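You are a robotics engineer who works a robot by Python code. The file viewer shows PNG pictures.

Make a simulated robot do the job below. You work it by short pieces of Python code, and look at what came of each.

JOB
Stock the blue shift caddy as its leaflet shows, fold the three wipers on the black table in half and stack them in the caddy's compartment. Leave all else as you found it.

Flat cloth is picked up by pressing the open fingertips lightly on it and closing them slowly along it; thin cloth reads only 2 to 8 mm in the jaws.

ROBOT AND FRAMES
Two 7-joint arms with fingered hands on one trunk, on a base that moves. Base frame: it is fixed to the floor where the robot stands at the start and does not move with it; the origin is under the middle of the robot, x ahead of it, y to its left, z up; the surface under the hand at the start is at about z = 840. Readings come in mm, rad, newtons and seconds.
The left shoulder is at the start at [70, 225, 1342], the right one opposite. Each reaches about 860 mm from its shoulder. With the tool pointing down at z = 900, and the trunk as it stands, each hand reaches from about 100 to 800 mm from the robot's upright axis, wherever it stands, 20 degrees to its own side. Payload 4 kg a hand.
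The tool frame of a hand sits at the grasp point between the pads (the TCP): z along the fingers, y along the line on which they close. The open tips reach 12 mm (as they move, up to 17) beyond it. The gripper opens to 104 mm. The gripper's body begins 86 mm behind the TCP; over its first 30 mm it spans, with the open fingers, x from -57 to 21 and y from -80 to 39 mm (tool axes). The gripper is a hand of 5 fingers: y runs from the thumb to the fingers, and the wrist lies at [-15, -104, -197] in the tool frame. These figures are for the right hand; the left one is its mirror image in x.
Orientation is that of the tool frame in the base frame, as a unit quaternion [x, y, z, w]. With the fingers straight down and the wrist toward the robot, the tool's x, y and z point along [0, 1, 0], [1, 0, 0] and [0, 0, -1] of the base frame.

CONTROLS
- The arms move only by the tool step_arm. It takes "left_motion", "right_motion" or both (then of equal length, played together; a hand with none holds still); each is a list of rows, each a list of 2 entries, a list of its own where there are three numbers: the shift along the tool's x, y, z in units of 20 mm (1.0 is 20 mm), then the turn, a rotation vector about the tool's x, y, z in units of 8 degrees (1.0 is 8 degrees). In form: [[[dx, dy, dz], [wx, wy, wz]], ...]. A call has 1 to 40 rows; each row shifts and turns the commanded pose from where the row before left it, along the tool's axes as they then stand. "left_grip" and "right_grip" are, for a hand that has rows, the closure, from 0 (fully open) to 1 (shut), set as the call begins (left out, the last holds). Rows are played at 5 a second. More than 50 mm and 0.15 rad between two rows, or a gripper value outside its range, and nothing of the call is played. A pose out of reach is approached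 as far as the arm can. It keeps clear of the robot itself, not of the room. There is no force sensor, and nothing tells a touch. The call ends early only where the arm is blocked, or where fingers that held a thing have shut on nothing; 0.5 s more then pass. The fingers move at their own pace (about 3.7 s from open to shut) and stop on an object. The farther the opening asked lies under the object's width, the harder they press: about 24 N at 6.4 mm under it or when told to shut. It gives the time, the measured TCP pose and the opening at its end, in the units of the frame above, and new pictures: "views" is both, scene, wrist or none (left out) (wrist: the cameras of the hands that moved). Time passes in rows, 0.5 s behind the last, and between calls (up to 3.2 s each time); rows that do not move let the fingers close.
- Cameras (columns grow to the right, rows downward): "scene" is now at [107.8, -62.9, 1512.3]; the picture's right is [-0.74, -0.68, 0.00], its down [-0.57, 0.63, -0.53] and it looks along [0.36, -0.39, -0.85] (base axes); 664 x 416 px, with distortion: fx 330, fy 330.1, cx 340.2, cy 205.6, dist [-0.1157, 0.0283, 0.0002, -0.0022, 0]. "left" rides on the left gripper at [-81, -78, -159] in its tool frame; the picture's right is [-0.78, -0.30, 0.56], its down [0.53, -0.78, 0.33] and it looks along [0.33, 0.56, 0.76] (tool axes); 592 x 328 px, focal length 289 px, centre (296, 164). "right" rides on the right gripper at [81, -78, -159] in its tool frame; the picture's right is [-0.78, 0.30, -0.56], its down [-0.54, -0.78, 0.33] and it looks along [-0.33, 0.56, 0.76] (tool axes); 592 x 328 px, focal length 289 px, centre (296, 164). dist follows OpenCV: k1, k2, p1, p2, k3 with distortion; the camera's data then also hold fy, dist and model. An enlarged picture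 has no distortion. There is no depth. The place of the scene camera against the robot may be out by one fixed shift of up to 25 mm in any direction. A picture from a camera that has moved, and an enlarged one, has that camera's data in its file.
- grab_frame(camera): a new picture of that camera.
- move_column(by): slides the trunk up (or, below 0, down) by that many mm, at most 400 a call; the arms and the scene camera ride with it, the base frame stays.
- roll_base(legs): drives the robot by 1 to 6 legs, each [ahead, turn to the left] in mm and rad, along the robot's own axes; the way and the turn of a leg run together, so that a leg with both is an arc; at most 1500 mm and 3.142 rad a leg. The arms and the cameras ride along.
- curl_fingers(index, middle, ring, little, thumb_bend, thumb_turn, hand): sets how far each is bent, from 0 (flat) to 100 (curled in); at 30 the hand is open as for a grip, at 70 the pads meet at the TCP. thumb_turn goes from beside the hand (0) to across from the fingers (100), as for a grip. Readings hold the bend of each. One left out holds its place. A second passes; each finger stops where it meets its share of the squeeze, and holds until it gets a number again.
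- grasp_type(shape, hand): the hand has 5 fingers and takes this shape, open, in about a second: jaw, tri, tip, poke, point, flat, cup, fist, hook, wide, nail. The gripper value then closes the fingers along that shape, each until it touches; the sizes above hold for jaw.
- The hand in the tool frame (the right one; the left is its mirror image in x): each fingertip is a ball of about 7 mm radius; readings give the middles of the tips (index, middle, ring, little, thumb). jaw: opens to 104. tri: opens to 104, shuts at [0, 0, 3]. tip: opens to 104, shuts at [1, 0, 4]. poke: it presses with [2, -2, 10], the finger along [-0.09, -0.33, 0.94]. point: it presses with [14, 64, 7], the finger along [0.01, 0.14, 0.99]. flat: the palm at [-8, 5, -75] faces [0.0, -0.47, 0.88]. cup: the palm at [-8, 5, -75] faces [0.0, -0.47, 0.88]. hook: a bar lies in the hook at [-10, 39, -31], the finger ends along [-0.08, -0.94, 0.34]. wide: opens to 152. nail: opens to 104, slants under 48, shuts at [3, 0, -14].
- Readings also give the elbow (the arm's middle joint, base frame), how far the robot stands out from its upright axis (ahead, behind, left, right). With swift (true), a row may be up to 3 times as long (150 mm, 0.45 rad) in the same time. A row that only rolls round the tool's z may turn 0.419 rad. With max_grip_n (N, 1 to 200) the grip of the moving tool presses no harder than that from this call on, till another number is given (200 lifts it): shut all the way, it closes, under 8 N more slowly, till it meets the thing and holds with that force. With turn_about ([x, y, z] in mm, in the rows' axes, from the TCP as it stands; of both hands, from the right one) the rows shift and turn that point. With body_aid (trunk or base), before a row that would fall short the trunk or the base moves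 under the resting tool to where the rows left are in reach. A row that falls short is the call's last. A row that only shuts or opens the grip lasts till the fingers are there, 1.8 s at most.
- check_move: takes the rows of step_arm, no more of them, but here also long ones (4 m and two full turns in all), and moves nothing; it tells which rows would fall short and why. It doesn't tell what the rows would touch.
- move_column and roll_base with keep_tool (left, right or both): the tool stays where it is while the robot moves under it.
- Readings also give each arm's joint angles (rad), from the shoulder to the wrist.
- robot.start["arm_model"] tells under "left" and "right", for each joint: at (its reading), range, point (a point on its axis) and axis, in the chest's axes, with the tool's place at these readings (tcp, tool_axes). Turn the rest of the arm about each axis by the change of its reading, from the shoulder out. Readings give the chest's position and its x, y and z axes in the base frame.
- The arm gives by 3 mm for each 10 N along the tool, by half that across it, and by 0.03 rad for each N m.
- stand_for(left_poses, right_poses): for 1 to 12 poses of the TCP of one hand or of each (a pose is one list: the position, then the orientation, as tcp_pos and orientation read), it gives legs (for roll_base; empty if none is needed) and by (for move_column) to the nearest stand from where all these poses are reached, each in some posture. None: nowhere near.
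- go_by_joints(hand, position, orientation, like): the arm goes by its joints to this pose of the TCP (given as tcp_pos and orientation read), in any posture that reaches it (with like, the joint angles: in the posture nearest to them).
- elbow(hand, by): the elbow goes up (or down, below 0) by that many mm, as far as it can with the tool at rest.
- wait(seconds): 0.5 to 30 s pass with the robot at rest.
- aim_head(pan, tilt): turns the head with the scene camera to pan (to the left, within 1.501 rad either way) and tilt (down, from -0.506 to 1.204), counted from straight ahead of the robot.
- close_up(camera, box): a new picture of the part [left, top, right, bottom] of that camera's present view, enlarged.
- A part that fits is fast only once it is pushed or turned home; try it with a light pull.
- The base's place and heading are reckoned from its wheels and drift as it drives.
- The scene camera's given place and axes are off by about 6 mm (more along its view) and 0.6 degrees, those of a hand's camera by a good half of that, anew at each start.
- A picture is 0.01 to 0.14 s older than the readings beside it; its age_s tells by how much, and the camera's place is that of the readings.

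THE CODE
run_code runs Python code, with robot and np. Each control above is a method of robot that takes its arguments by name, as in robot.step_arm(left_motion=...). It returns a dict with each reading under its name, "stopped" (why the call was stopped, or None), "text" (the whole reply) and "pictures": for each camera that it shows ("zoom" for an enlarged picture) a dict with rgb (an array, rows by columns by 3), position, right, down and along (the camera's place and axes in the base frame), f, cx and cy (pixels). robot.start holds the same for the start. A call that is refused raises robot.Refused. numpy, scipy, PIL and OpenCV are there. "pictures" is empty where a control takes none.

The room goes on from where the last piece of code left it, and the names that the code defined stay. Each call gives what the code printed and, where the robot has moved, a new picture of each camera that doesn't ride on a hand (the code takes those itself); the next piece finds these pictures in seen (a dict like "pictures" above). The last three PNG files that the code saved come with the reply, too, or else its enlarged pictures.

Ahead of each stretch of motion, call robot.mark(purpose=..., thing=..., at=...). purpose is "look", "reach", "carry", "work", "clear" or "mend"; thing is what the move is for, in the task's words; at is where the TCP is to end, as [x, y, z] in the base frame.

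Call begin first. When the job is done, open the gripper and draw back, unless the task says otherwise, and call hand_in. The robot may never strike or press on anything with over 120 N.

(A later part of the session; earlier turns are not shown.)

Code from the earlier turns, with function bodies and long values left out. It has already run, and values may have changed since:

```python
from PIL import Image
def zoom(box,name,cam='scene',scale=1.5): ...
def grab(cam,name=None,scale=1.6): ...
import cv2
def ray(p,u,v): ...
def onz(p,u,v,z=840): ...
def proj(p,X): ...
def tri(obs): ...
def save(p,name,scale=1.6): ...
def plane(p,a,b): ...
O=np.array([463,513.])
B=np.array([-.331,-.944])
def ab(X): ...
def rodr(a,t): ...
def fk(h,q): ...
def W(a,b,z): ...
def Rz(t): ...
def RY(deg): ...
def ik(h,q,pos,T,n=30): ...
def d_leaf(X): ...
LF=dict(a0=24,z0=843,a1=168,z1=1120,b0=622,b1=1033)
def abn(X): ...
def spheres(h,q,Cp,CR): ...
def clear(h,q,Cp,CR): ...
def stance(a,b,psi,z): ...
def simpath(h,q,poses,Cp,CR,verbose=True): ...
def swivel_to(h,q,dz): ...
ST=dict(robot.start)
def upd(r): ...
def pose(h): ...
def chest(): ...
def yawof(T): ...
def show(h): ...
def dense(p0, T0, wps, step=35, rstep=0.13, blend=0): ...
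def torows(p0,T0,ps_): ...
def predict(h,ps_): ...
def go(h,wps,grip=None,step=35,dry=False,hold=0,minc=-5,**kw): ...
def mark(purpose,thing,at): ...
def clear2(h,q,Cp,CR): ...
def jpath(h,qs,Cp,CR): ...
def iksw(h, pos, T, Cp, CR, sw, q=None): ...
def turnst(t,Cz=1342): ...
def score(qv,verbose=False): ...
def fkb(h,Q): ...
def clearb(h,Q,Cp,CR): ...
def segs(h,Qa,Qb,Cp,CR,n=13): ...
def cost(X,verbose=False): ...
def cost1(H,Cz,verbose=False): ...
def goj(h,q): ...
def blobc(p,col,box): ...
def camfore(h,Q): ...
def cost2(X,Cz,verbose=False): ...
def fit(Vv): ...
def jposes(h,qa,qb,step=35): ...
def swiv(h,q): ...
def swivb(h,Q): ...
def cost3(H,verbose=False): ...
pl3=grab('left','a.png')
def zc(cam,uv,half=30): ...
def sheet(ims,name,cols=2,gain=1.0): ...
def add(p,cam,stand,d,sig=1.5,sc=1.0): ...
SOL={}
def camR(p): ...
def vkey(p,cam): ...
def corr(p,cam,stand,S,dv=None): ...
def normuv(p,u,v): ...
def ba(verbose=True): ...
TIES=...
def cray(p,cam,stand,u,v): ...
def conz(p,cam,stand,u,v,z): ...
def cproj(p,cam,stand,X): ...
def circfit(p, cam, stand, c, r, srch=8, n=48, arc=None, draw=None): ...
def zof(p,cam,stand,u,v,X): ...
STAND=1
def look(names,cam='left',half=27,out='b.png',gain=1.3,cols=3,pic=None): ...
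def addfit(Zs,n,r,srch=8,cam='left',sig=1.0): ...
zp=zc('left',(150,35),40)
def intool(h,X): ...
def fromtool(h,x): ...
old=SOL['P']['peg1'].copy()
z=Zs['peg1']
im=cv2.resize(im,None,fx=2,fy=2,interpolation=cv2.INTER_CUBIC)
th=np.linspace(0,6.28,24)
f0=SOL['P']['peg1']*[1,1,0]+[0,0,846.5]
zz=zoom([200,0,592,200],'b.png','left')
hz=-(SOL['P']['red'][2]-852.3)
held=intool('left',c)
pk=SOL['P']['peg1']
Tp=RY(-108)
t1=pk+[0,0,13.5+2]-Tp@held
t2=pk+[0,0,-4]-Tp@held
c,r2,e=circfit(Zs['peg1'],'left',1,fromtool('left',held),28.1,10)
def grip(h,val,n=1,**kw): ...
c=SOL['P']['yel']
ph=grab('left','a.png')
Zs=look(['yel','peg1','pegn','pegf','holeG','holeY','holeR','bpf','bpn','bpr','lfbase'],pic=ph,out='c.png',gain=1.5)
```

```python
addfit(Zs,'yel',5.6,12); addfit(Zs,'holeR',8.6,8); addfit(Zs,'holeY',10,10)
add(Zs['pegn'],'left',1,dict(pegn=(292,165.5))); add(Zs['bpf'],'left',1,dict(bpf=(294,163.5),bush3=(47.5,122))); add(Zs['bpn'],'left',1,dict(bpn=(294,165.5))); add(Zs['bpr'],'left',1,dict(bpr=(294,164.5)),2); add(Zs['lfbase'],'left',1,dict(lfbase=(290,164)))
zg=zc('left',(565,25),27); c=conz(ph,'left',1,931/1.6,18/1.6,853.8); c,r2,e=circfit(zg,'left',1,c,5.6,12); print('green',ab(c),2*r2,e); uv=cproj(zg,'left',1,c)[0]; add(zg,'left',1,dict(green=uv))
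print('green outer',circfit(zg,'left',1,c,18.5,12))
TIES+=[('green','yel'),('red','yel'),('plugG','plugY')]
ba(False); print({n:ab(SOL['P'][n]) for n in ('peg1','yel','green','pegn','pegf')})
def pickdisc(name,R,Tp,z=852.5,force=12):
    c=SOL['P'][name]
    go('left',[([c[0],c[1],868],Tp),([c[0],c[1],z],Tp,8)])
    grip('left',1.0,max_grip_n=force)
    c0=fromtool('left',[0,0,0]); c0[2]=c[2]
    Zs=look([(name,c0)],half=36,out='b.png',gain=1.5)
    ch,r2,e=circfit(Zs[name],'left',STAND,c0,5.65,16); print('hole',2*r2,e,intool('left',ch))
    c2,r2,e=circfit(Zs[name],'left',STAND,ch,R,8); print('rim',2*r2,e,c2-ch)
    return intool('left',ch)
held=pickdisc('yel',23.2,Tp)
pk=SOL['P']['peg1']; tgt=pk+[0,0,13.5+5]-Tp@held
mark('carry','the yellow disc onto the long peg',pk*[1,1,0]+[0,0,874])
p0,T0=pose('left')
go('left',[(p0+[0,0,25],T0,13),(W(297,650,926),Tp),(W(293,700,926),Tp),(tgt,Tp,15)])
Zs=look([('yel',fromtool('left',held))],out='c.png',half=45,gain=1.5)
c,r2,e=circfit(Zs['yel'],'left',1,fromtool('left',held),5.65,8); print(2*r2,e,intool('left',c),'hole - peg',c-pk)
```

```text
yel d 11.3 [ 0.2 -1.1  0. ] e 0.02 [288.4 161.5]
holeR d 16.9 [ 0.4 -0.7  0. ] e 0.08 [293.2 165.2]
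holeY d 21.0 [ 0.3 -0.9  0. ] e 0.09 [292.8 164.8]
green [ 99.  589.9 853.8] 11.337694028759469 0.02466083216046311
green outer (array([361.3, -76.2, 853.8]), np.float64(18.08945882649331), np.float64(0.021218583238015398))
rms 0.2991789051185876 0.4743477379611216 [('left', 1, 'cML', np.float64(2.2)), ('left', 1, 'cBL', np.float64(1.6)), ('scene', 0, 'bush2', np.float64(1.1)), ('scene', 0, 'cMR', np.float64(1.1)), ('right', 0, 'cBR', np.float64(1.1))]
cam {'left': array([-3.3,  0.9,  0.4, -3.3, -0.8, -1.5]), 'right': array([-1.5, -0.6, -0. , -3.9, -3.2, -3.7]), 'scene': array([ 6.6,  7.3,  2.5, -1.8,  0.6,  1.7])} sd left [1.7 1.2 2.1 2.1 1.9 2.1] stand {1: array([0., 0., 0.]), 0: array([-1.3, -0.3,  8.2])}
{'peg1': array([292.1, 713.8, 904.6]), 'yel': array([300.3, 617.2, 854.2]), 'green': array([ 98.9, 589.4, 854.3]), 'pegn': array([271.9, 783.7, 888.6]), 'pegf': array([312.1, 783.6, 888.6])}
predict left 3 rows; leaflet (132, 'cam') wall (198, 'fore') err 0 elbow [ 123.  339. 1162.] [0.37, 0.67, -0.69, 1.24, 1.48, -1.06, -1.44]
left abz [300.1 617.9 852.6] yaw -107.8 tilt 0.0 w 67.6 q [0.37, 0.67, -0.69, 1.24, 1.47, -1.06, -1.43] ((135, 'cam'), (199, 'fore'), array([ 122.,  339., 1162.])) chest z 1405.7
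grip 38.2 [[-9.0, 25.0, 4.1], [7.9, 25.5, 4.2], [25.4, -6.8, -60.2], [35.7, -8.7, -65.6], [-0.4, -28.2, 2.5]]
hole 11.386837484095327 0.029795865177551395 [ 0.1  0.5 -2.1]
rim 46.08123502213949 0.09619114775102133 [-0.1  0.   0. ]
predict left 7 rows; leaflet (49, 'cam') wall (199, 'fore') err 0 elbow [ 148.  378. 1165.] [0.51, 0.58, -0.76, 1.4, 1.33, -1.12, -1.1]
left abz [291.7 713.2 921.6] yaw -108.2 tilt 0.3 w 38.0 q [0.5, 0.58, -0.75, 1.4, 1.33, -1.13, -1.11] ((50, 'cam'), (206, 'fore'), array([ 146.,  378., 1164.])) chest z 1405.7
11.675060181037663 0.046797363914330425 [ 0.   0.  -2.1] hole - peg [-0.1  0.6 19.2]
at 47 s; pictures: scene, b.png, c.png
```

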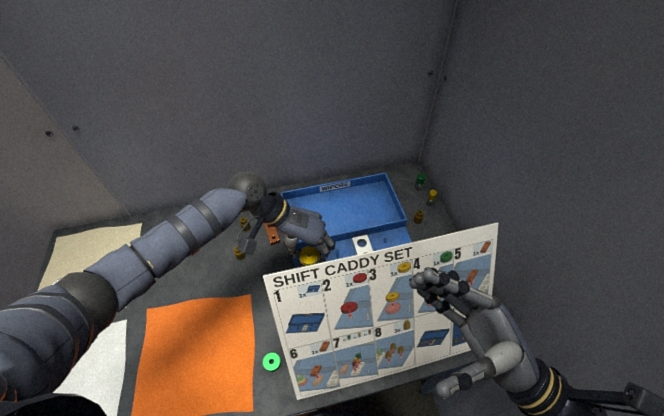

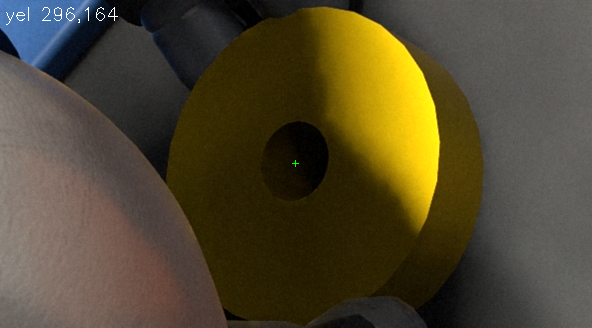

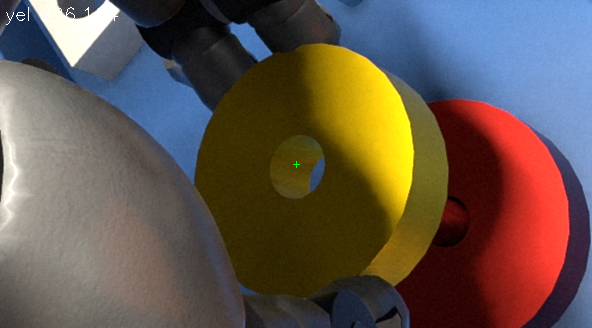

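```python
LF.update(b0=625,b1=1045)
held=(held+intool('left',c))/2
t1=pk+[0,0,13.5+2]-Tp@held
go('left',[(t1,Tp,5),(np.r_[t1[:2],900],Tp,6),(np.r_[t1[:2],880],Tp,10),(np.r_[t1[:2],874.2],Tp,4)])
Zs=look([('yel',fromtool('left',held))],out='b.png',half=45,gain=1.5)
c,r2,e=circfit(Zs['yel'],'left',1,fromtool('left',held),23.1,8); print(2*r2,e,intool('left',c))
assert np.linalg.norm(intool('left',c)-held)<2
mark('clear','the yellow disc',np.r_[t1[:2],922])
grip('left',0.42)
c=SOL['P']['green']; Tg=RY(-15)
mark('reach','the green disc',[c[0],c[1],852.5])
go('left',[(np.r_[t1[:2],922],Tp,25),(W(290,640,925),RY(-103)),(W(255,560,925),RY(-80)),(W(190,530,920),RY(-52)),(W(125,545,905),RY(-25)),(W(100,580,890),Tg),([c[0],c[1],880],Tg)],minc=0)
ph=grab('left','a.png')
Zs=look(['green','lfbase','o2','bush1','bush2','bar2n','bar2f','bar1l','bar1r'],pic=ph,out='c.png',gain=1.3)
```

```text
predict left 8 rows; leaflet (51, 'cam') wall (206, 'fore') err 0 elbow [ 139.  395. 1152.] [0.48, 0.51, -0.76, 1.25, 1.33, -1.06, -1.23]
left abz [292.8 713.5 873.9] yaw -107.8 tilt 0.2 w 38.0 q [0.48, 0.52, -0.76, 1.25, 1.32, -1.06, -1.22] ((70, 'cam'), (206, 'fore'), array([ 138.,  395., 1152.])) chest z 1405.7
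46.21169037321049 0.11918287239217484 [-0.   0.3 -2.1]
grip 59.9 [[-9.3, 37.1, 4.1], [9.3, 36.6, 4.4], [24.8, -7.1, -57.5], [37.0, -7.9, -61.8], [0.0, -37.8, 2.9]]
predict left 20 rows; leaflet (14, 'palm') wall (206, 'fore') err 0 elbow [-245.  373. 1148.] [-0.73, 0.03, -0.18, 2.14, -0.39, -0.81, 0.48]
left abz [ 98.7 589.3 880.3] yaw -14.7 tilt 0.3 w 59.9 q [-0.7, 0.16, -0.26, 2.14, -0.43, -0.88, 0.66] ((14, 'palm'), (434, 'fing'), array([-218.,  338., 1143.])) chest z 1404.8
at 55 s; pictures: scene, b.png, a.png, c.png
```

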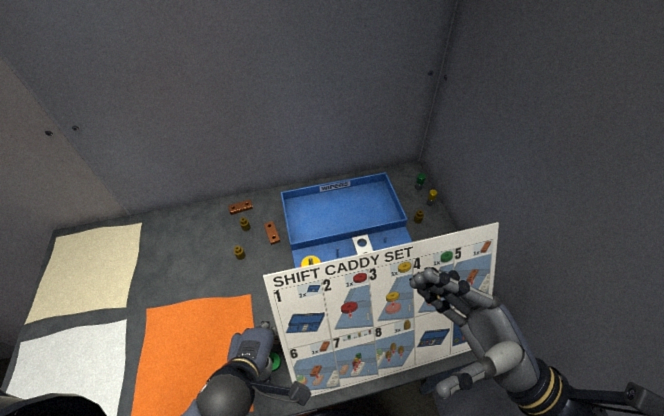

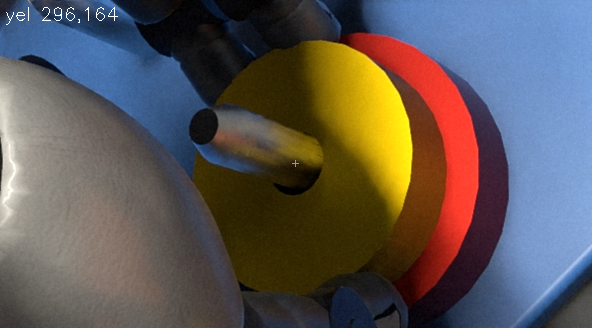

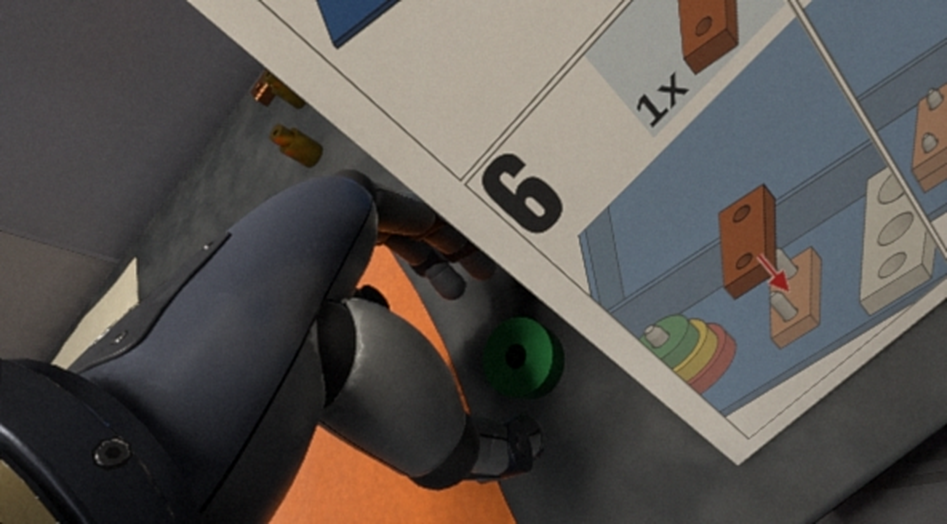

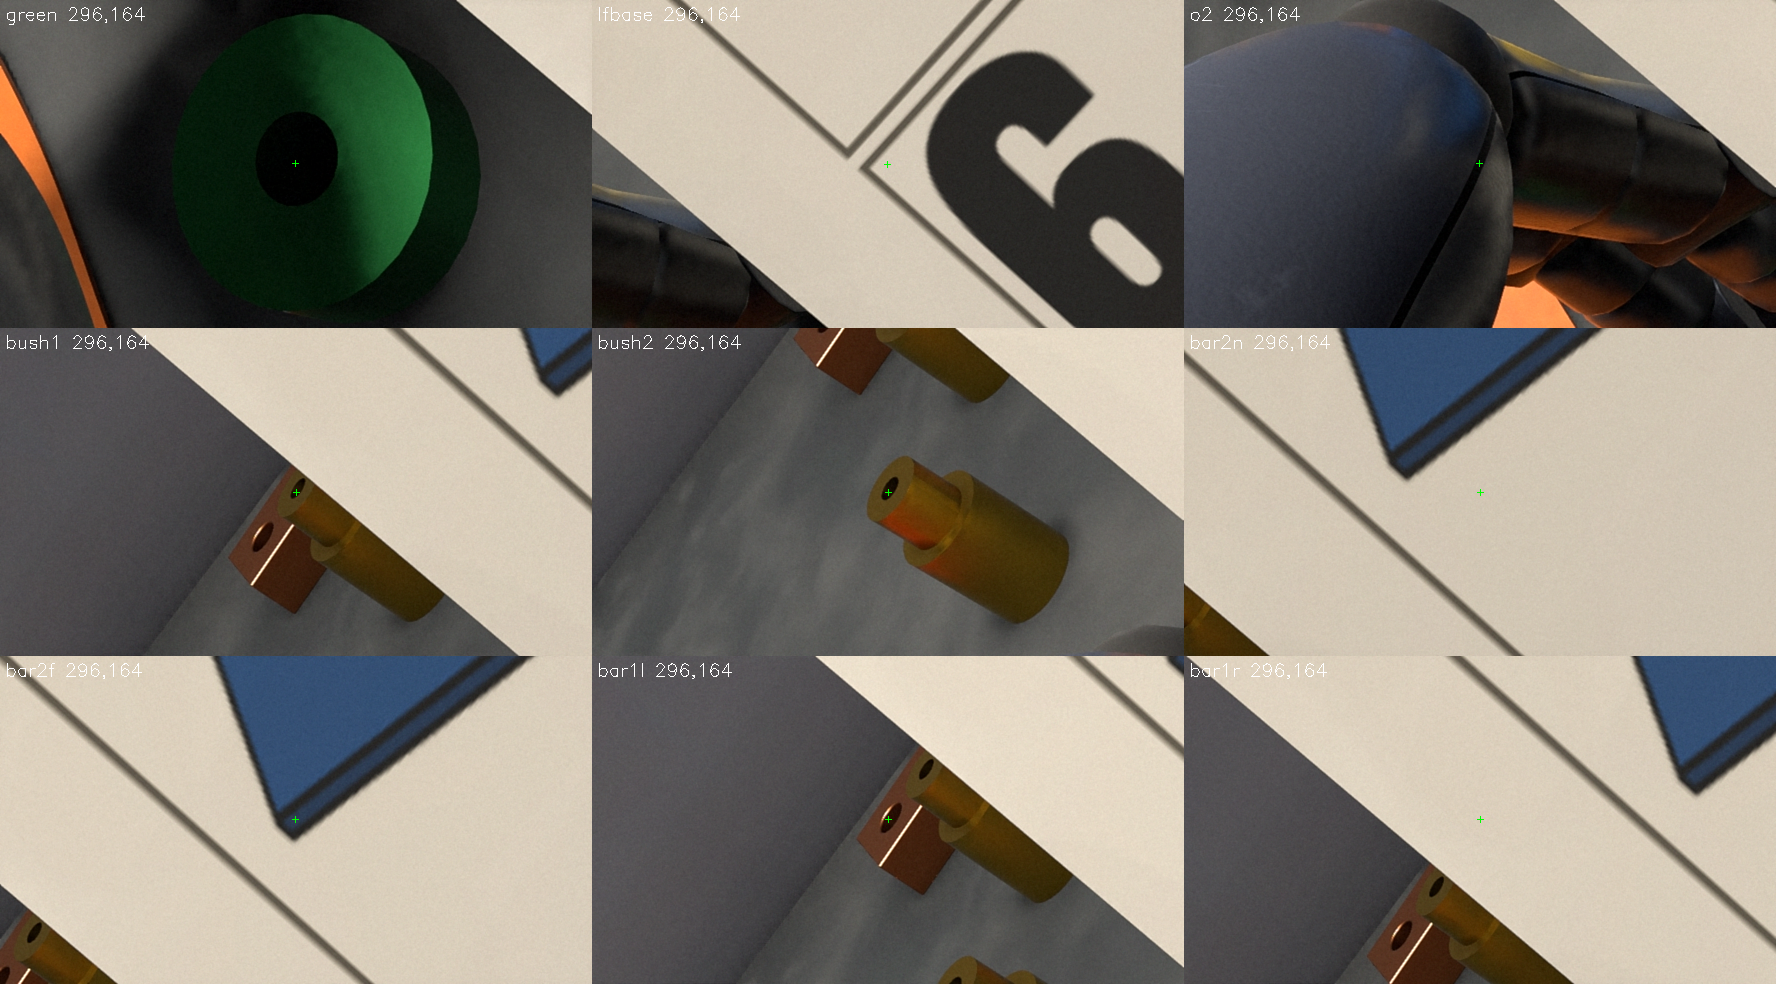

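```python
addfit(Zs,'green',5.65,10); add(Zs['bush2'],'left',1,dict(bush2=(298,160))); add(Zs['bush1'],'left',1,dict(bush1=(298,160),bar1l=(262.5,209)))
ba(False)
held=pickdisc('green',18.1,Tg)
pk=SOL['P']['peg1']; tgt=pk+[0,0,13.5+5]-Tp@held
mark('carry','the green disc onto the long peg',pk*[1,1,0]+[0,0,888])
p0,T0=pose('left')
path=[(p0+[0,0,14],T0,14),(W(100,578,890),Tg),(W(125,545,905),RY(-25)),(W(190,530,920),RY(-52)),(W(255,560,925),RY(-80)),(W(290,640,926),RY(-103)),(W(293,700,926),Tp),(tgt,Tp,15)]
c_=predict('left',dense(p0,T0,path))
if c_[0]>5:
    go('left',path,minc=0)
    Zs=look([('green',fromtool('left',held))],out='c.png',half=45,gain=1.8)
    c,r2,e=circfit(Zs['green'],'left',1,fromtool('left',held),5.65,8); print(2*r2,e,intool('left',c),'hole - peg',c-pk)
```

```text
green d 11.4 [ 0.3 -0.6  0. ] e 0.03 [296.2 158.6]
rms 0.2935102773763823 0.47232346874415804 [('left', 1, 'cML', np.float64(2.2)), ('left', 1, 'cBL', np.float64(1.5)), ('scene', 0, 'cMR', np.float64(1.1)), ('scene', 0, 'bush2', np.float64(1.1)), ('right', 0, 'cBR', np.float64(1.1))]
cam {'left': array([-3.5,  1.1,  0.6, -3.6, -1. , -2. ]), 'right': array([-1.5, -0.6, -0. , -3.5, -3.5, -4.1]), 'scene': array([ 6.3,  6.9,  2.7, -2.3,  0.8,  1.3])} sd left [1.6 1.1 2.  1.9 1.5 1.7] stand {1: array([0., 0., 0.]), 0: array([-0.9, -0.7,  7.9])}
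predict left 3 rows; leaflet (16, 'palm') wall (433, 'fing') err 0 elbow [-215.  344. 1139.] [-0.68, 0.15, -0.26, 2.04, -0.46, -0.8, 0.69]
left abz [ 99.1 589.1 852.2] yaw -15.2 tilt 0.5 w 59.9 q [-0.67, 0.2, -0.3, 2.03, -0.48, -0.82, 0.76] ((18, 'palm'), (434, 'fing'), array([-204.,  333., 1139.])) chest z 1405.8
grip 26.4 [[-8.9, 18.7, 4.7], [8.7, 18.5, 4.4], [25.0, -7.4, -60.5], [35.8, -7.2, -65.5], [1.2, -25.0, 2.5]]
hole 11.44995355169459 0.03895649674336088 [-1.1 -1.  -1.8]
rim 36.11450005736713 0.05918794553742224 [-0.  0.  0.]
predict left 20 rows; leaflet (16, 'palm') wall (205, 'fore') err 0 elbow [ 172.  370. 1192.] [0.63, 0.65, -0.98, 1.39, 1.46, -0.99, -1.08]
predict left 20 rows; leaflet (16, 'palm') wall (205, 'fore') err 0 elbow [ 172.  370. 1192.] [0.63, 0.65, -0.98, 1.39, 1.46, -0.99, -1.08]
left abz [293.5 715.6 920.2] yaw -107.8 tilt 0.3 w 26.2 q [0.61, 0.64, -0.95, 1.39, 1.44, -1.01, -1.08] ((51, 'cam'), (204, 'fore'), array([ 169.,  372., 1188.])) chest z 1405.8
11.630334359396462 0.043818283261478186 [ 0.5 -0.4 -1.9] hole - peg [ 1.1 -1.9 17.6]
at 63 s; pictures: scene, b.png, c.png
```

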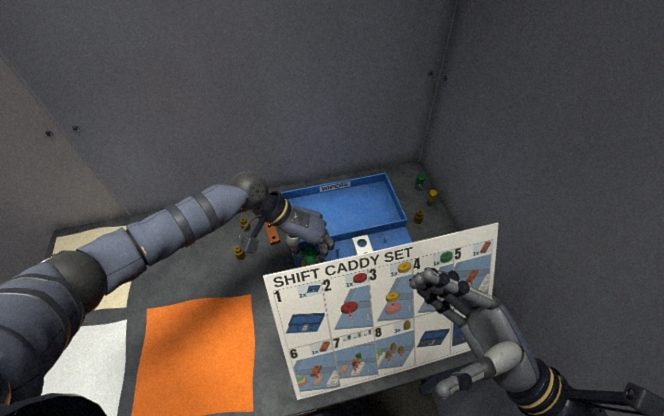

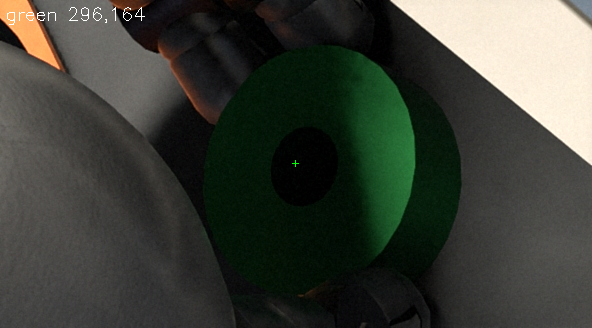

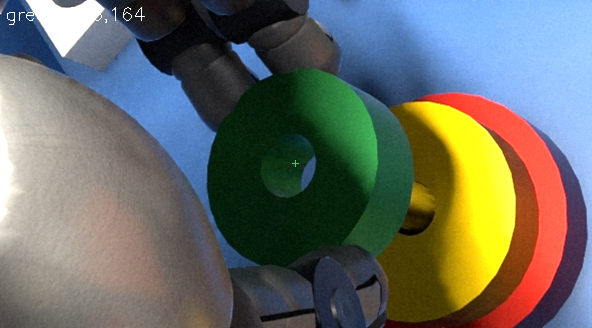

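```python
held=intool('left',c)
t1=pk+[0,0,13.5+2]-Tp@held
go('left',[(t1,Tp,5),(np.r_[t1[:2],900],Tp,6),(np.r_[t1[:2],892],Tp,8),(np.r_[t1[:2],887.8],Tp,4)])
Zs=look([('green',fromtool('left',held))],out='b.png',half=45,gain=1.8)
c,r2,e=circfit(Zs['green'],'left',1,fromtool('left',held),18.1,8); print(2*r2,e,intool('left',c))
assert np.linalg.norm(intool('left',c)-held)<2
mark('clear','the green disc',np.r_[t1[:2],922])
grip('left',0.55)
Zl=look([('f',fromtool('left',[-9,35,-25]))],out='a.png',half=45,gain=2.2)
Zc=look([('f',fromtool('left',[-9,25,-35]))],cam='scene',out='c.png',half=36,gain=2.2)
```

```text
predict left 8 rows; leaflet (51, 'cam') wall (207, 'fore') err 0 elbow [ 162.  381. 1177.] [0.58, 0.6, -0.96, 1.3, 1.45, -0.97, -1.16]
left abz [292.3 713.6 888.5] yaw -108.2 tilt 0.2 w 26.2 q [0.58, 0.6, -0.95, 1.3, 1.45, -0.97, -1.17] ((64, 'cam'), (206, 'fore'), array([ 161.,  380., 1177.])) chest z 1405.8
36.01486392467416 0.09941401474568323 [ 0.6 -0.5 -1.9]
grip 47.3 [[-9.2, 31.6, 3.8], [7.8, 29.7, 3.8], [24.6, -7.4, -58.7], [36.1, -8.5, -62.0], [0.5, -32.0, 3.2]]
at 66 s; pictures: scene, b.png, a.png, c.png
```

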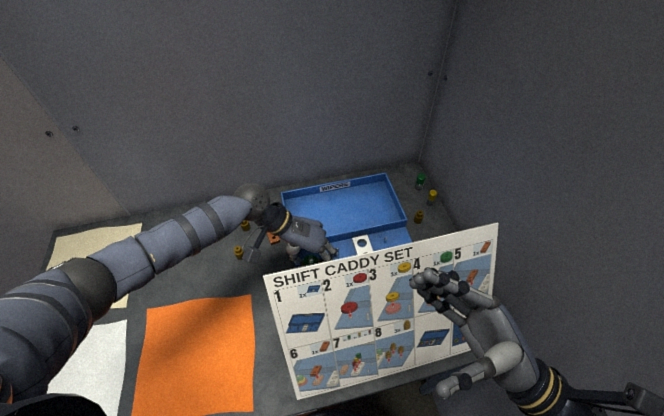

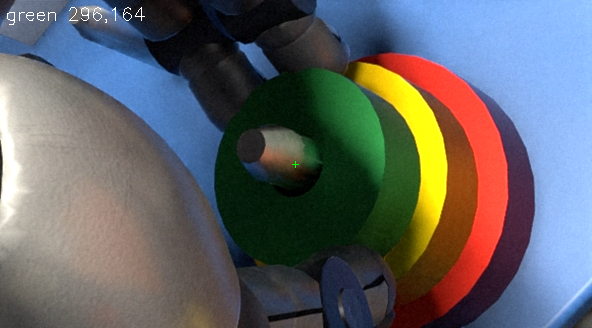

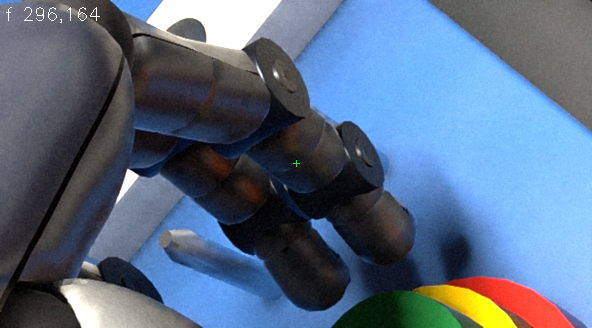

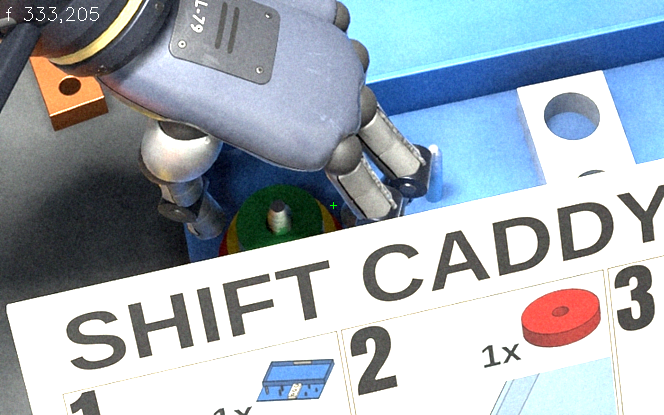

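```python
def onx(z,u,v,x):
    o,d=cray(z,'left',STAND,u,v); o=intool('left',o); d=pose('left')[1].T@d; return o+d*(x-o[0])/d[0]
z=Zl['f']
print('tip',cproj(z,'left',1,fromtool('left',ST['left_fingertips'][0])))
for x in (-15,-17,-19): print(x,onx(z,284,77,x),onx(z,364,153,x),'PIP rim',onx(z,262,40,x),onx(z,309,100,x))
z2=Zc['f']
o,d=cray(z2,'scene',1,408,186); o=intool('left',o); d=pose('left')[1].T@d
for x in (-2,0,2): print('middle PIP',o+d*(x-o[0])/d[0])
P=SOL['P']; print({n:ab(P[n]) for n in ('bar2n','bar2f','bar1l','bar1r','cML','cBL','bush1','bush2','pegn','pegf')})
```

```text
tip [[389.  228.2]]
-15 [-15.   48.9 -30.1] [-15.   41.3  -8. ] PIP rim [-15.   56.3 -33.5] [-15.   46.9 -23.4]
-17 [-17.   44.8 -34.3] [-17.   37.5 -12.9] PIP rim [-17.   52.  -37.6] [-17.   42.9 -27.8]
-19 [-19.   40.8 -38.5] [-19.   33.7 -17.8] PIP rim [-19.   47.7 -41.7] [-19.   38.9 -32.2]
middle PIP [ -2.   54.3 -41.5]
middle PIP [  0.   54.1 -38. ]
middle PIP [  2.   53.8 -34.4]
{'bar2n': array([405.2, 634.9, 854.2]), 'bar2f': array([444.5, 628.2, 854.2]), 'bar1l': array([531.2, 535.1, 854.2]), 'bar1r': array([535.6, 574.9, 854.2]), 'cML': array([358. , 673.9, 879.2]), 'cBL': array([531.9, 675.6, 879.2]), 'bush1': array([463.8, 564.2, 878.3]), 'bush2': array([378.8, 543.8, 878.3]), 'pegn': array([272.3, 783.8, 888.5]), 'pegf': array([312.5, 783.7, 888.4])}
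at 66 s; pictures: none, as the robot has not moved
```

```python
def onb(p,cam,u,v,b):
    o,d=cray(p,cam,STAND,u,v); t=(b-(o[:2]-O)@B)/(d[:2]@B); return ab(o+t*d)
print('gusset',onb(zz,'left',546/1.5,0,712),onb(zz,'left',535/1.5,345/1.5,712),onb(pl3,'left',868/1.6,0,712))
def barpose(n1,n2,off=0):
    a_,b_=SOL['P'][n1],SOL['P'][n2]; x=(a_-b_)*[1,1,0]; x/=np.linalg.norm(x); z=np.array([0,0,-1.]); return (a_+b_)/2+off*x,np.c_[x,np.cross(z,x),z]
c,Tb=barpose('bar1l','bar1r',6); print(ab(c),yawof(Tb))
mark('reach','the first copper bar',[c[0],c[1],852.5])
p0,T0=pose('left')
go('left',[(np.r_[p0[:2],922],Tp,20),(W(360,660,930),RY(-80)),(W(470,580,920),RY(-20)),(W(520,552,905),Tb),([c[0],c[1],890],Tb)],grip=0.58,minc=-12)
ph=grab('left','a.png')
Zs=look(['bar1l','bar1r','bush1','bush2','bar2f','bar2n','cBL'],pic=ph,out='c.png',gain=1.5)
```

```text
gusset [161.3 712.  967.5] [196.6 712.  842.6] [185.9 712.  893.8]
[532.8 549.  854.2] 6.2390225910282595
predict left 20 rows; leaflet (50, 'cam') wall (10, 'fing') err 0 elbow [ 162.  406. 1169.] [0.58, 0.51, -0.54, 0.95, 0.21, -0.87, 0.86]
left abz [532.2 548.3 887.3] yaw 6.2 tilt 0.3 w 44.3 q [0.58, 0.51, -0.55, 0.94, 0.22, -0.86, 0.86] ((136, 'fore'), (10, 'fing'), array([ 163.,  405., 1170.])) chest z 1406.1
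bush2 out of view [387.2 560.1]
bar2f out of view [513.3 334.6]
bar2n out of view [588.3 440. ]
at 71 s; pictures: scene, a.png, c.png
```

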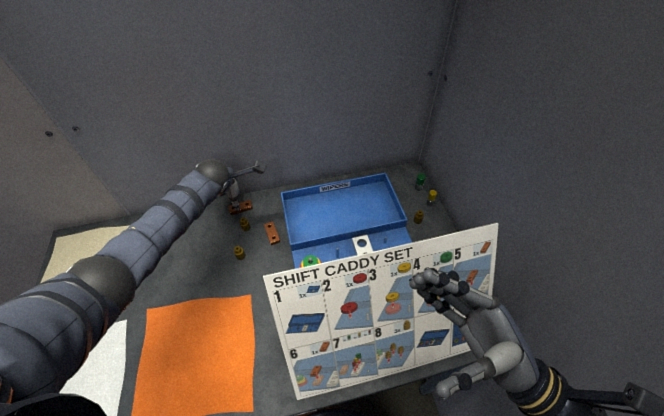

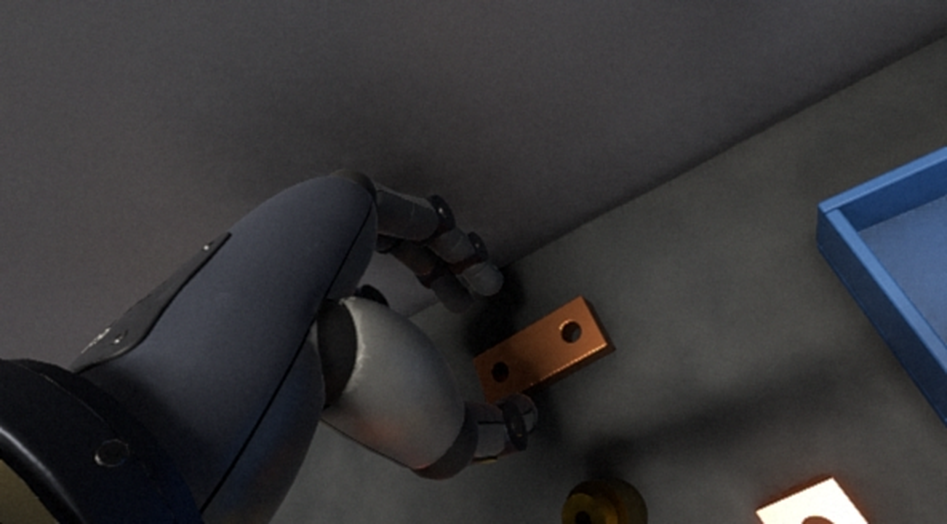

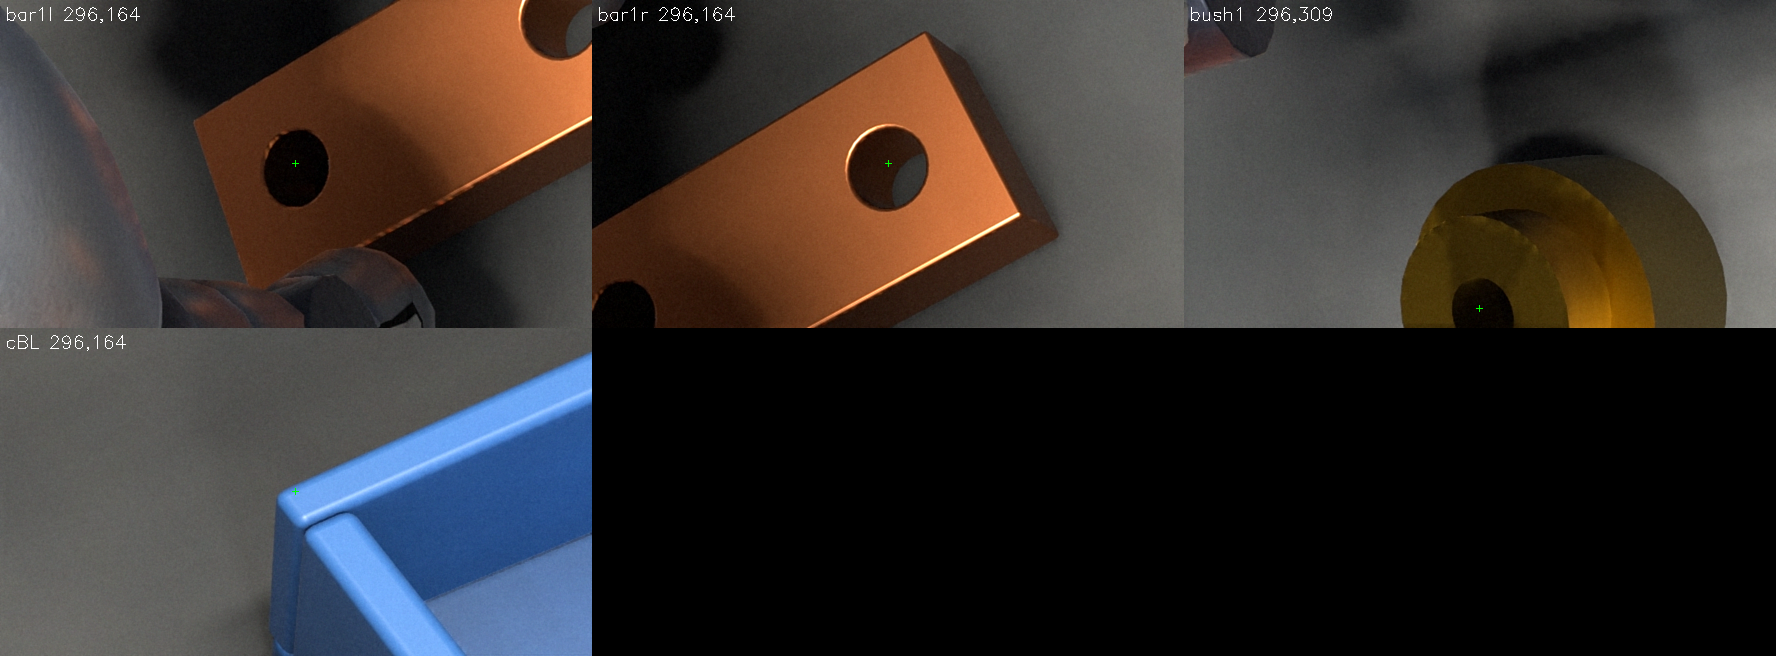

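```python
addfit(Zs,'bar1l',4.85,8); addfit(Zs,'bar1r',4.85,8)
print('table back edge',ab(conz(ph,'left',1,560/1.6,240/1.6,840.5)),ab(conz(ph,'left',1,900/1.6,57/1.6,840.5)))
ba(False)
c,Tb=barpose('bar1l','bar1r',5); print(ab(c),yawof(Tb))
go('left',[([c[0],c[1],868],Tb),([c[0],c[1],853],Tb,8)],minc=-12)
grip('left',1.0,max_grip_n=18)
def barinhand(guess,out='b.png'):
    Zs=look([('h0',fromtool('left',guess[0])),('h1',fromtool('left',guess[1]))],out=out,half=30,gain=1.5); o=[]
    for k,g in zip(('h0','h1'),guess):
        c,r2,e=circfit(Zs[k],'left',STAND,fromtool('left',g),4.85,12); o.append(intool('left',c)); print(k,'d %.2f e %.2f'%(2*r2,e),o[-1])
    return np.array(o),Zs
g=np.array([intool('left',SOL['P']['bar1l']),intool('left',SOL['P']['bar1r'])]); print(g)
hb,Zs=barinhand(g); pg=grab('left','a.png')
```

```text
bar1l d 9.6 [-0.5  0.3  0. ] e 0.04 [296.1 168.3]
bar1r d 10.2 [-0.4  0.4  0. ] e 0.03 [295.6 168.8]
table back edge [589.  581.4 840.5] [590.5 735.9 840.5]
rms 0.29519218129789365 0.470175973244621 [('left', 1, 'cML', np.float64(2.2)), ('left', 1, 'cBL', np.float64(1.5)), ('scene', 0, 'cMR', np.float64(1.1)), ('scene', 0, 'bush2', np.float64(1.1)), ('right', 0, 'cBR', np.float64(1.1))]
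cam {'left': array([-3.4,  1. ,  0.5, -3.8, -1.1, -2.1]), 'right': array([-1.5, -0.7,  0.1, -3.5, -3.6, -4.1]), 'scene': array([ 6.4,  6.6,  2.9, -2.6,  0.7,  1. ])} sd left [1.5 1.  2.  1.7 1.4 1.6] stand {1: array([0., 0., 0.]), 0: array([-1.1, -0.6,  8.1])}
[532.4 550.  854.4] 6.2974734846634135
predict left 3 rows; leaflet (121, 'fore') wall (10, 'fing') err 0 elbow [ 165.  427. 1167.] [0.61, 0.44, -0.56, 0.77, 0.18, -0.74, 0.88]
left abz [531.8 550.1 852.6] yaw 6.2 tilt 0.3 w 44.3 q [0.61, 0.44, -0.56, 0.76, 0.19, -0.74, 0.87] ((120, 'fore'), (11, 'fing'), array([ 164.,  428., 1167.])) chest z 1406.1
grip 20.9 [[-7.9, 18.1, 4.0], [8.7, 17.4, 5.0], [24.4, -6.9, -60.1], [36.5, -7.2, -67.9], [0.0, -17.5, 3.5]]
[[ 15.2   1.   -1.6]
 [-24.7   1.   -1.6]]
h0 d 9.67 e 0.04 [15.3 -0.3 -1.6]
h1 d 10.20 e 0.03 [-24.7   0.2  -1.6]
at 73 s; pictures: scene, b.png, a.png
```

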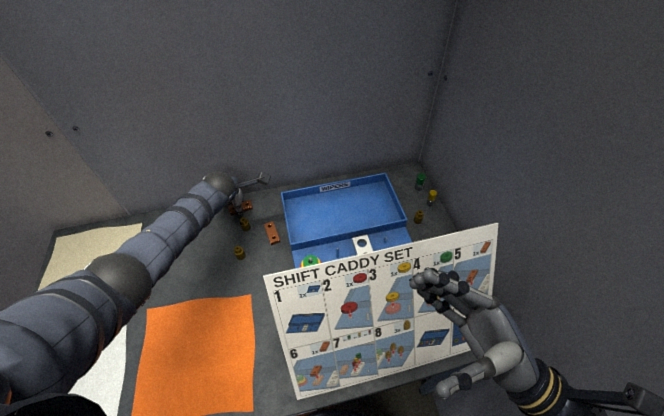

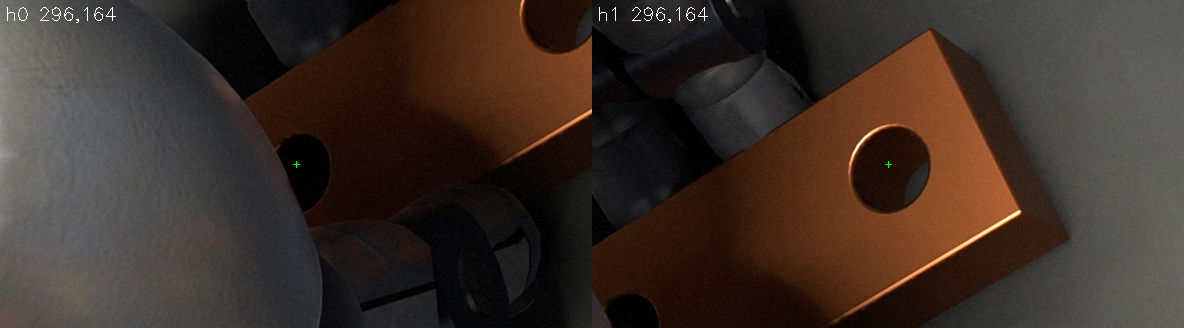

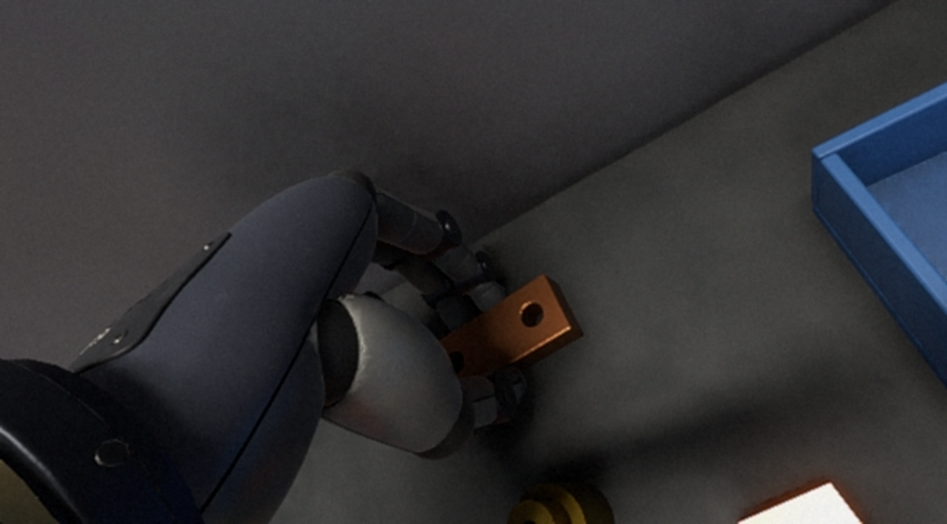

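```python
def bartarget(hb,Tref,zoff):
    # tool pose that puts the held holes (0: far, 1: near) over the pegs, keeping Tref's lean
    pf,pn=SOL['P']['pegf'],SOL['P']['pegn']; d=Tref@(hb[0]-hb[1]); dp=pf-pn
    T=Rz(np.arctan2(dp[1],dp[0])-np.arctan2(d[1],d[0]))@Tref
    return (pf+pn)/2+[0,0,zoff]-T@hb.mean(0),T
tgt,Tq=bartarget(hb,RY(-90),13.6+6); print(ab(tgt),yawof(Tq))
mark('carry','the first copper bar onto the two pegs',np.r_[tgt[:2],860])
p0,T0=pose('left')
go('left',[(p0+[0,0,14],T0,14),(W(526,553,900),T0),(W(490,620,918),RY(-25)),(W(420,730,920),RY(-68)),(W(345,782,914),Tq),(tgt,Tq,18)],minc=-12)
ph=grab('left','a.png')
hb2,Zh=barinhand(hb)
Zs=look(['pegn','pegf','holeR','holeY','bpn','bpr','peg1','lfbase'],pic=ph,out='c.png',gain=1.4)
for k,n in enumerate(('pegf','pegn')): print(n,fromtool('left',hb2[k])-SOL['P'][n])
```

```text
[297.  783.8 906.6] -90.63139362798512
predict left 20 rows; leaflet (27, 'cam') wall (11, 'fing') err 0 elbow [ 163.  415. 1168.] [0.61, 0.5, -0.97, 1.34, 1.16, -0.86, -0.65]
left abz [298.  784.4 905.7] yaw -90.4 tilt 0.3 w 20.7 q [0.62, 0.5, -0.99, 1.35, 1.15, -0.84, -0.64] ((27, 'cam'), (233, 'fore'), array([ 164.,  415., 1168.])) chest z 1404.8
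h0 d 9.54 e 0.07 [16.7  1.3 -1.6]
h1 d 10.15 e 0.03 [-23.5   0.8  -1.6]
peg1 out of view [359.1 330.7]
lfbase out of view [672.2 468.4]
pegf [ 1.5 -2.7 18.9]
pegn [ 1.7 -2.  18.6]
at 78 s; pictures: scene, a.png, b.png, c.png
```

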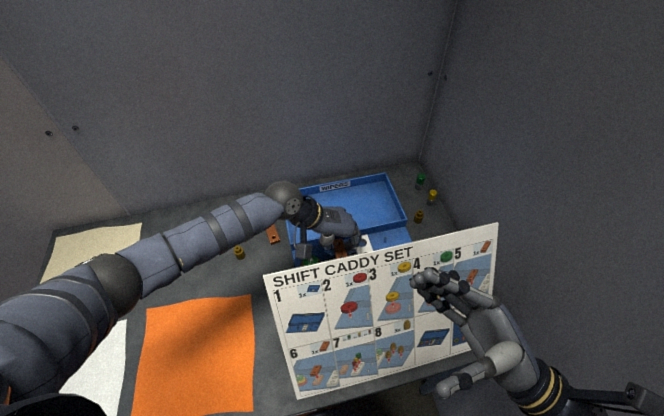

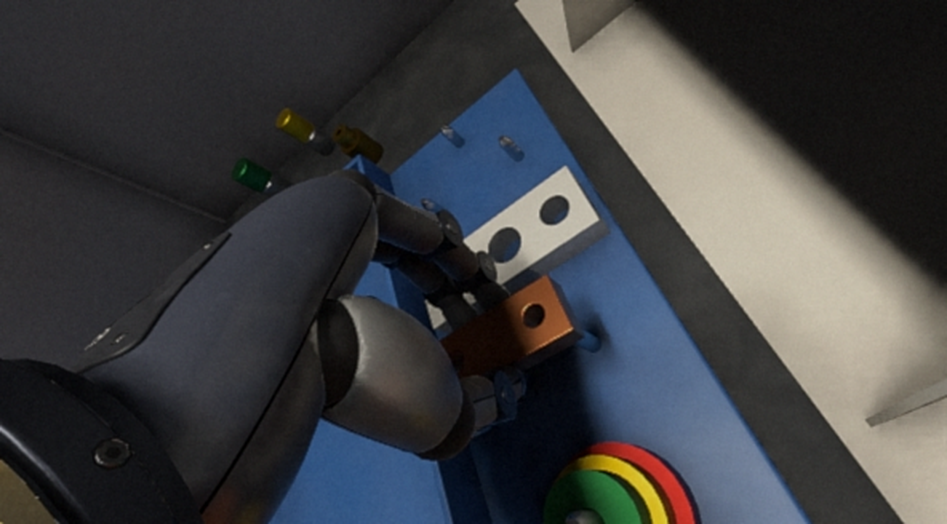

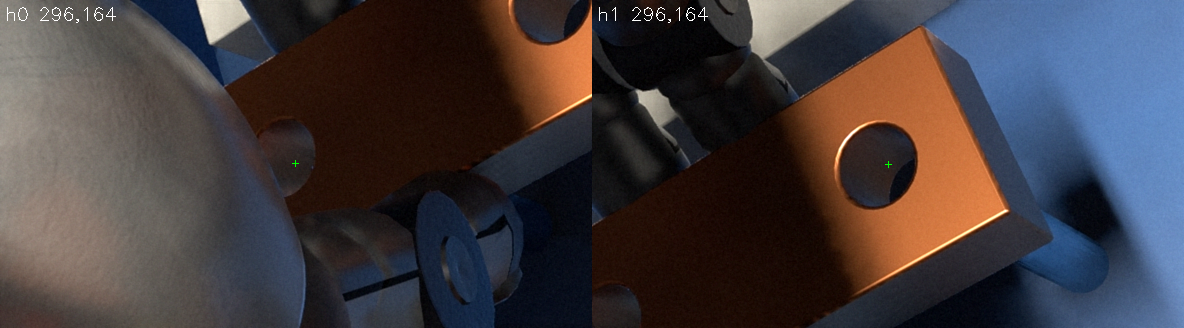

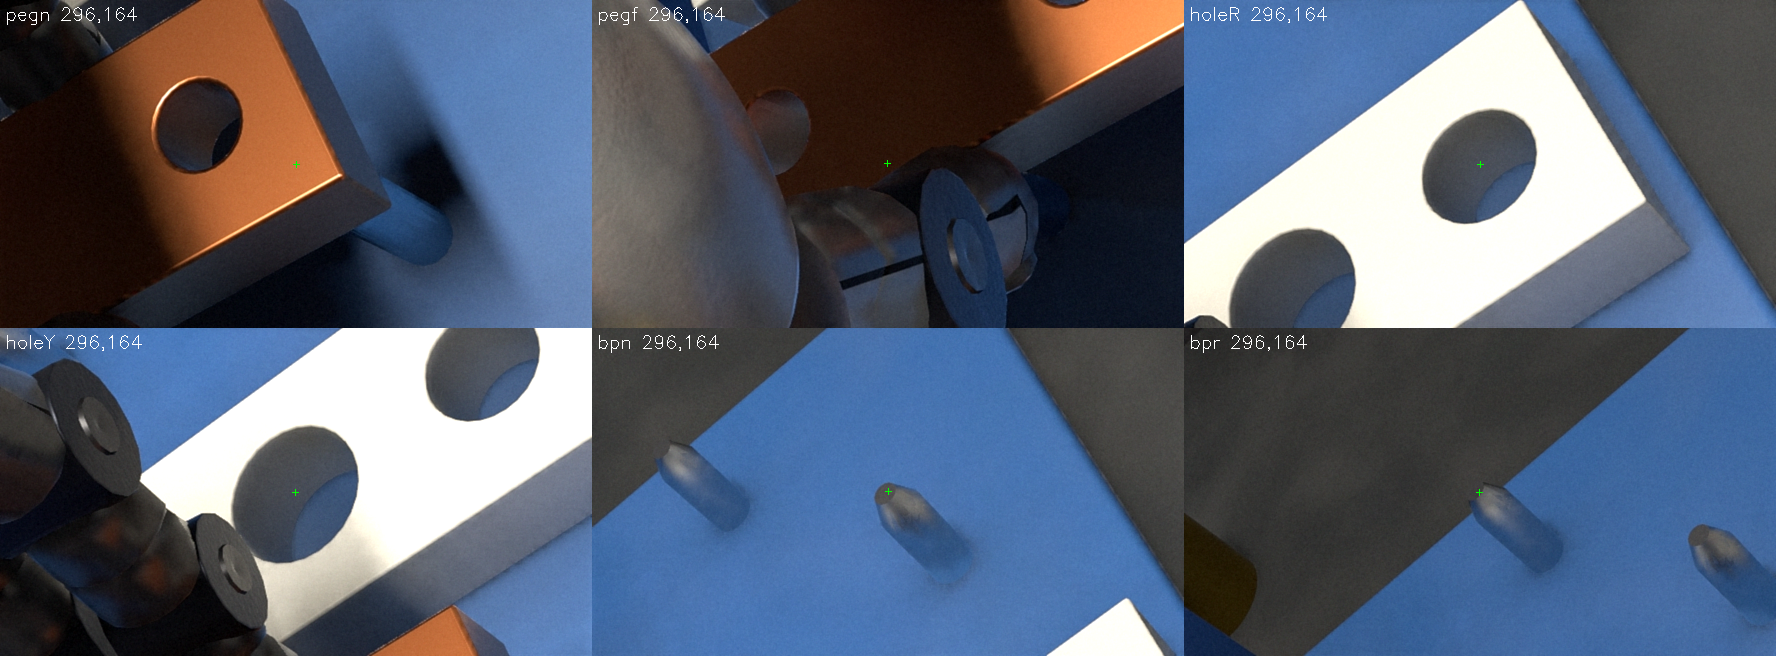

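```python
addfit(Zs,'holeR',8.6,8); addfit(Zs,'holeY',10.4,8); add(Zs['bpn'],'left',1,dict(bpn=(293,165.5))); add(Zs['bpr'],'left',1,dict(bpr=(296,165)),2)
zp2=zc('left',(185,95),30); Image.fromarray(np.clip(zp2['rgb']*1.6,0,255).astype('uint8')).resize((1184,656)).save('c.png')
ba(False)
hb2,Zh=barinhand(hb2,out=None)
t1,Tq=bartarget(hb2,RY(-90),13.6+2)
go('left',[(t1,Tq,4),(np.r_[t1[:2],886],Tq,5)])
ph=grab('left'); hb3,Zh=barinhand(hb2); print(hb3-hb2)
```

```text
holeR d 17.3 [0.4 0.  0. ] e 0.04 [294.3 166.4]
holeY d 21.2 [ 0.4 -0.   0. ] e 0.03 [294.  166.1]
rms 0.2914145003722962 0.470609690451827 [('left', 1, 'cML', np.float64(2.2)), ('left', 1, 'cBL', np.float64(1.5)), ('scene', 0, 'cMR', np.float64(1.1)), ('scene', 0, 'bush2', np.float64(1.1)), ('right', 0, 'cBR', np.float64(1.1))]
cam {'left': array([-3.4,  0.9,  0.5, -4.1, -1.2, -2.3]), 'right': array([-1.4, -0.8,  0.2, -3.4, -3.6, -4.4]), 'scene': array([ 6.4,  6.7,  3. , -2.5,  0.7,  0.8])} sd left [1.5 1.  2.  1.6 1.4 1.5] stand {1: array([0., 0., 0.]), 0: array([-1.1, -0.6,  8.1])}
h0 d 9.65 e 0.08 [16.8  1.4 -1.6]
h1 d 10.18 e 0.03 [-23.4   0.9  -1.6]
predict left 6 rows; leaflet (26, 'cam') wall (234, 'fore') err 0 elbow [ 159.  418. 1162.] [0.59, 0.48, -0.99, 1.3, 1.15, -0.8, -0.65]
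left abz [295.8 782.5 886. ] yaw -89.6 tilt 0.3 w 20.7 q [0.6, 0.48, -0.99, 1.3, 1.16, -0.81, -0.66] ((34, 'cam'), (234, 'fore'), array([ 159.,  419., 1162.])) chest z 1404.8
h0 d 9.56 e 0.03 [17.   1.6 -1.6]
h1 d 10.11 e 0.03 [-23.5   1.1  -1.6]
[[ 0.2  0.2 -0. ]
 [-0.   0.2 -0. ]]
at 80 s; pictures: scene, c.png, b.png
```

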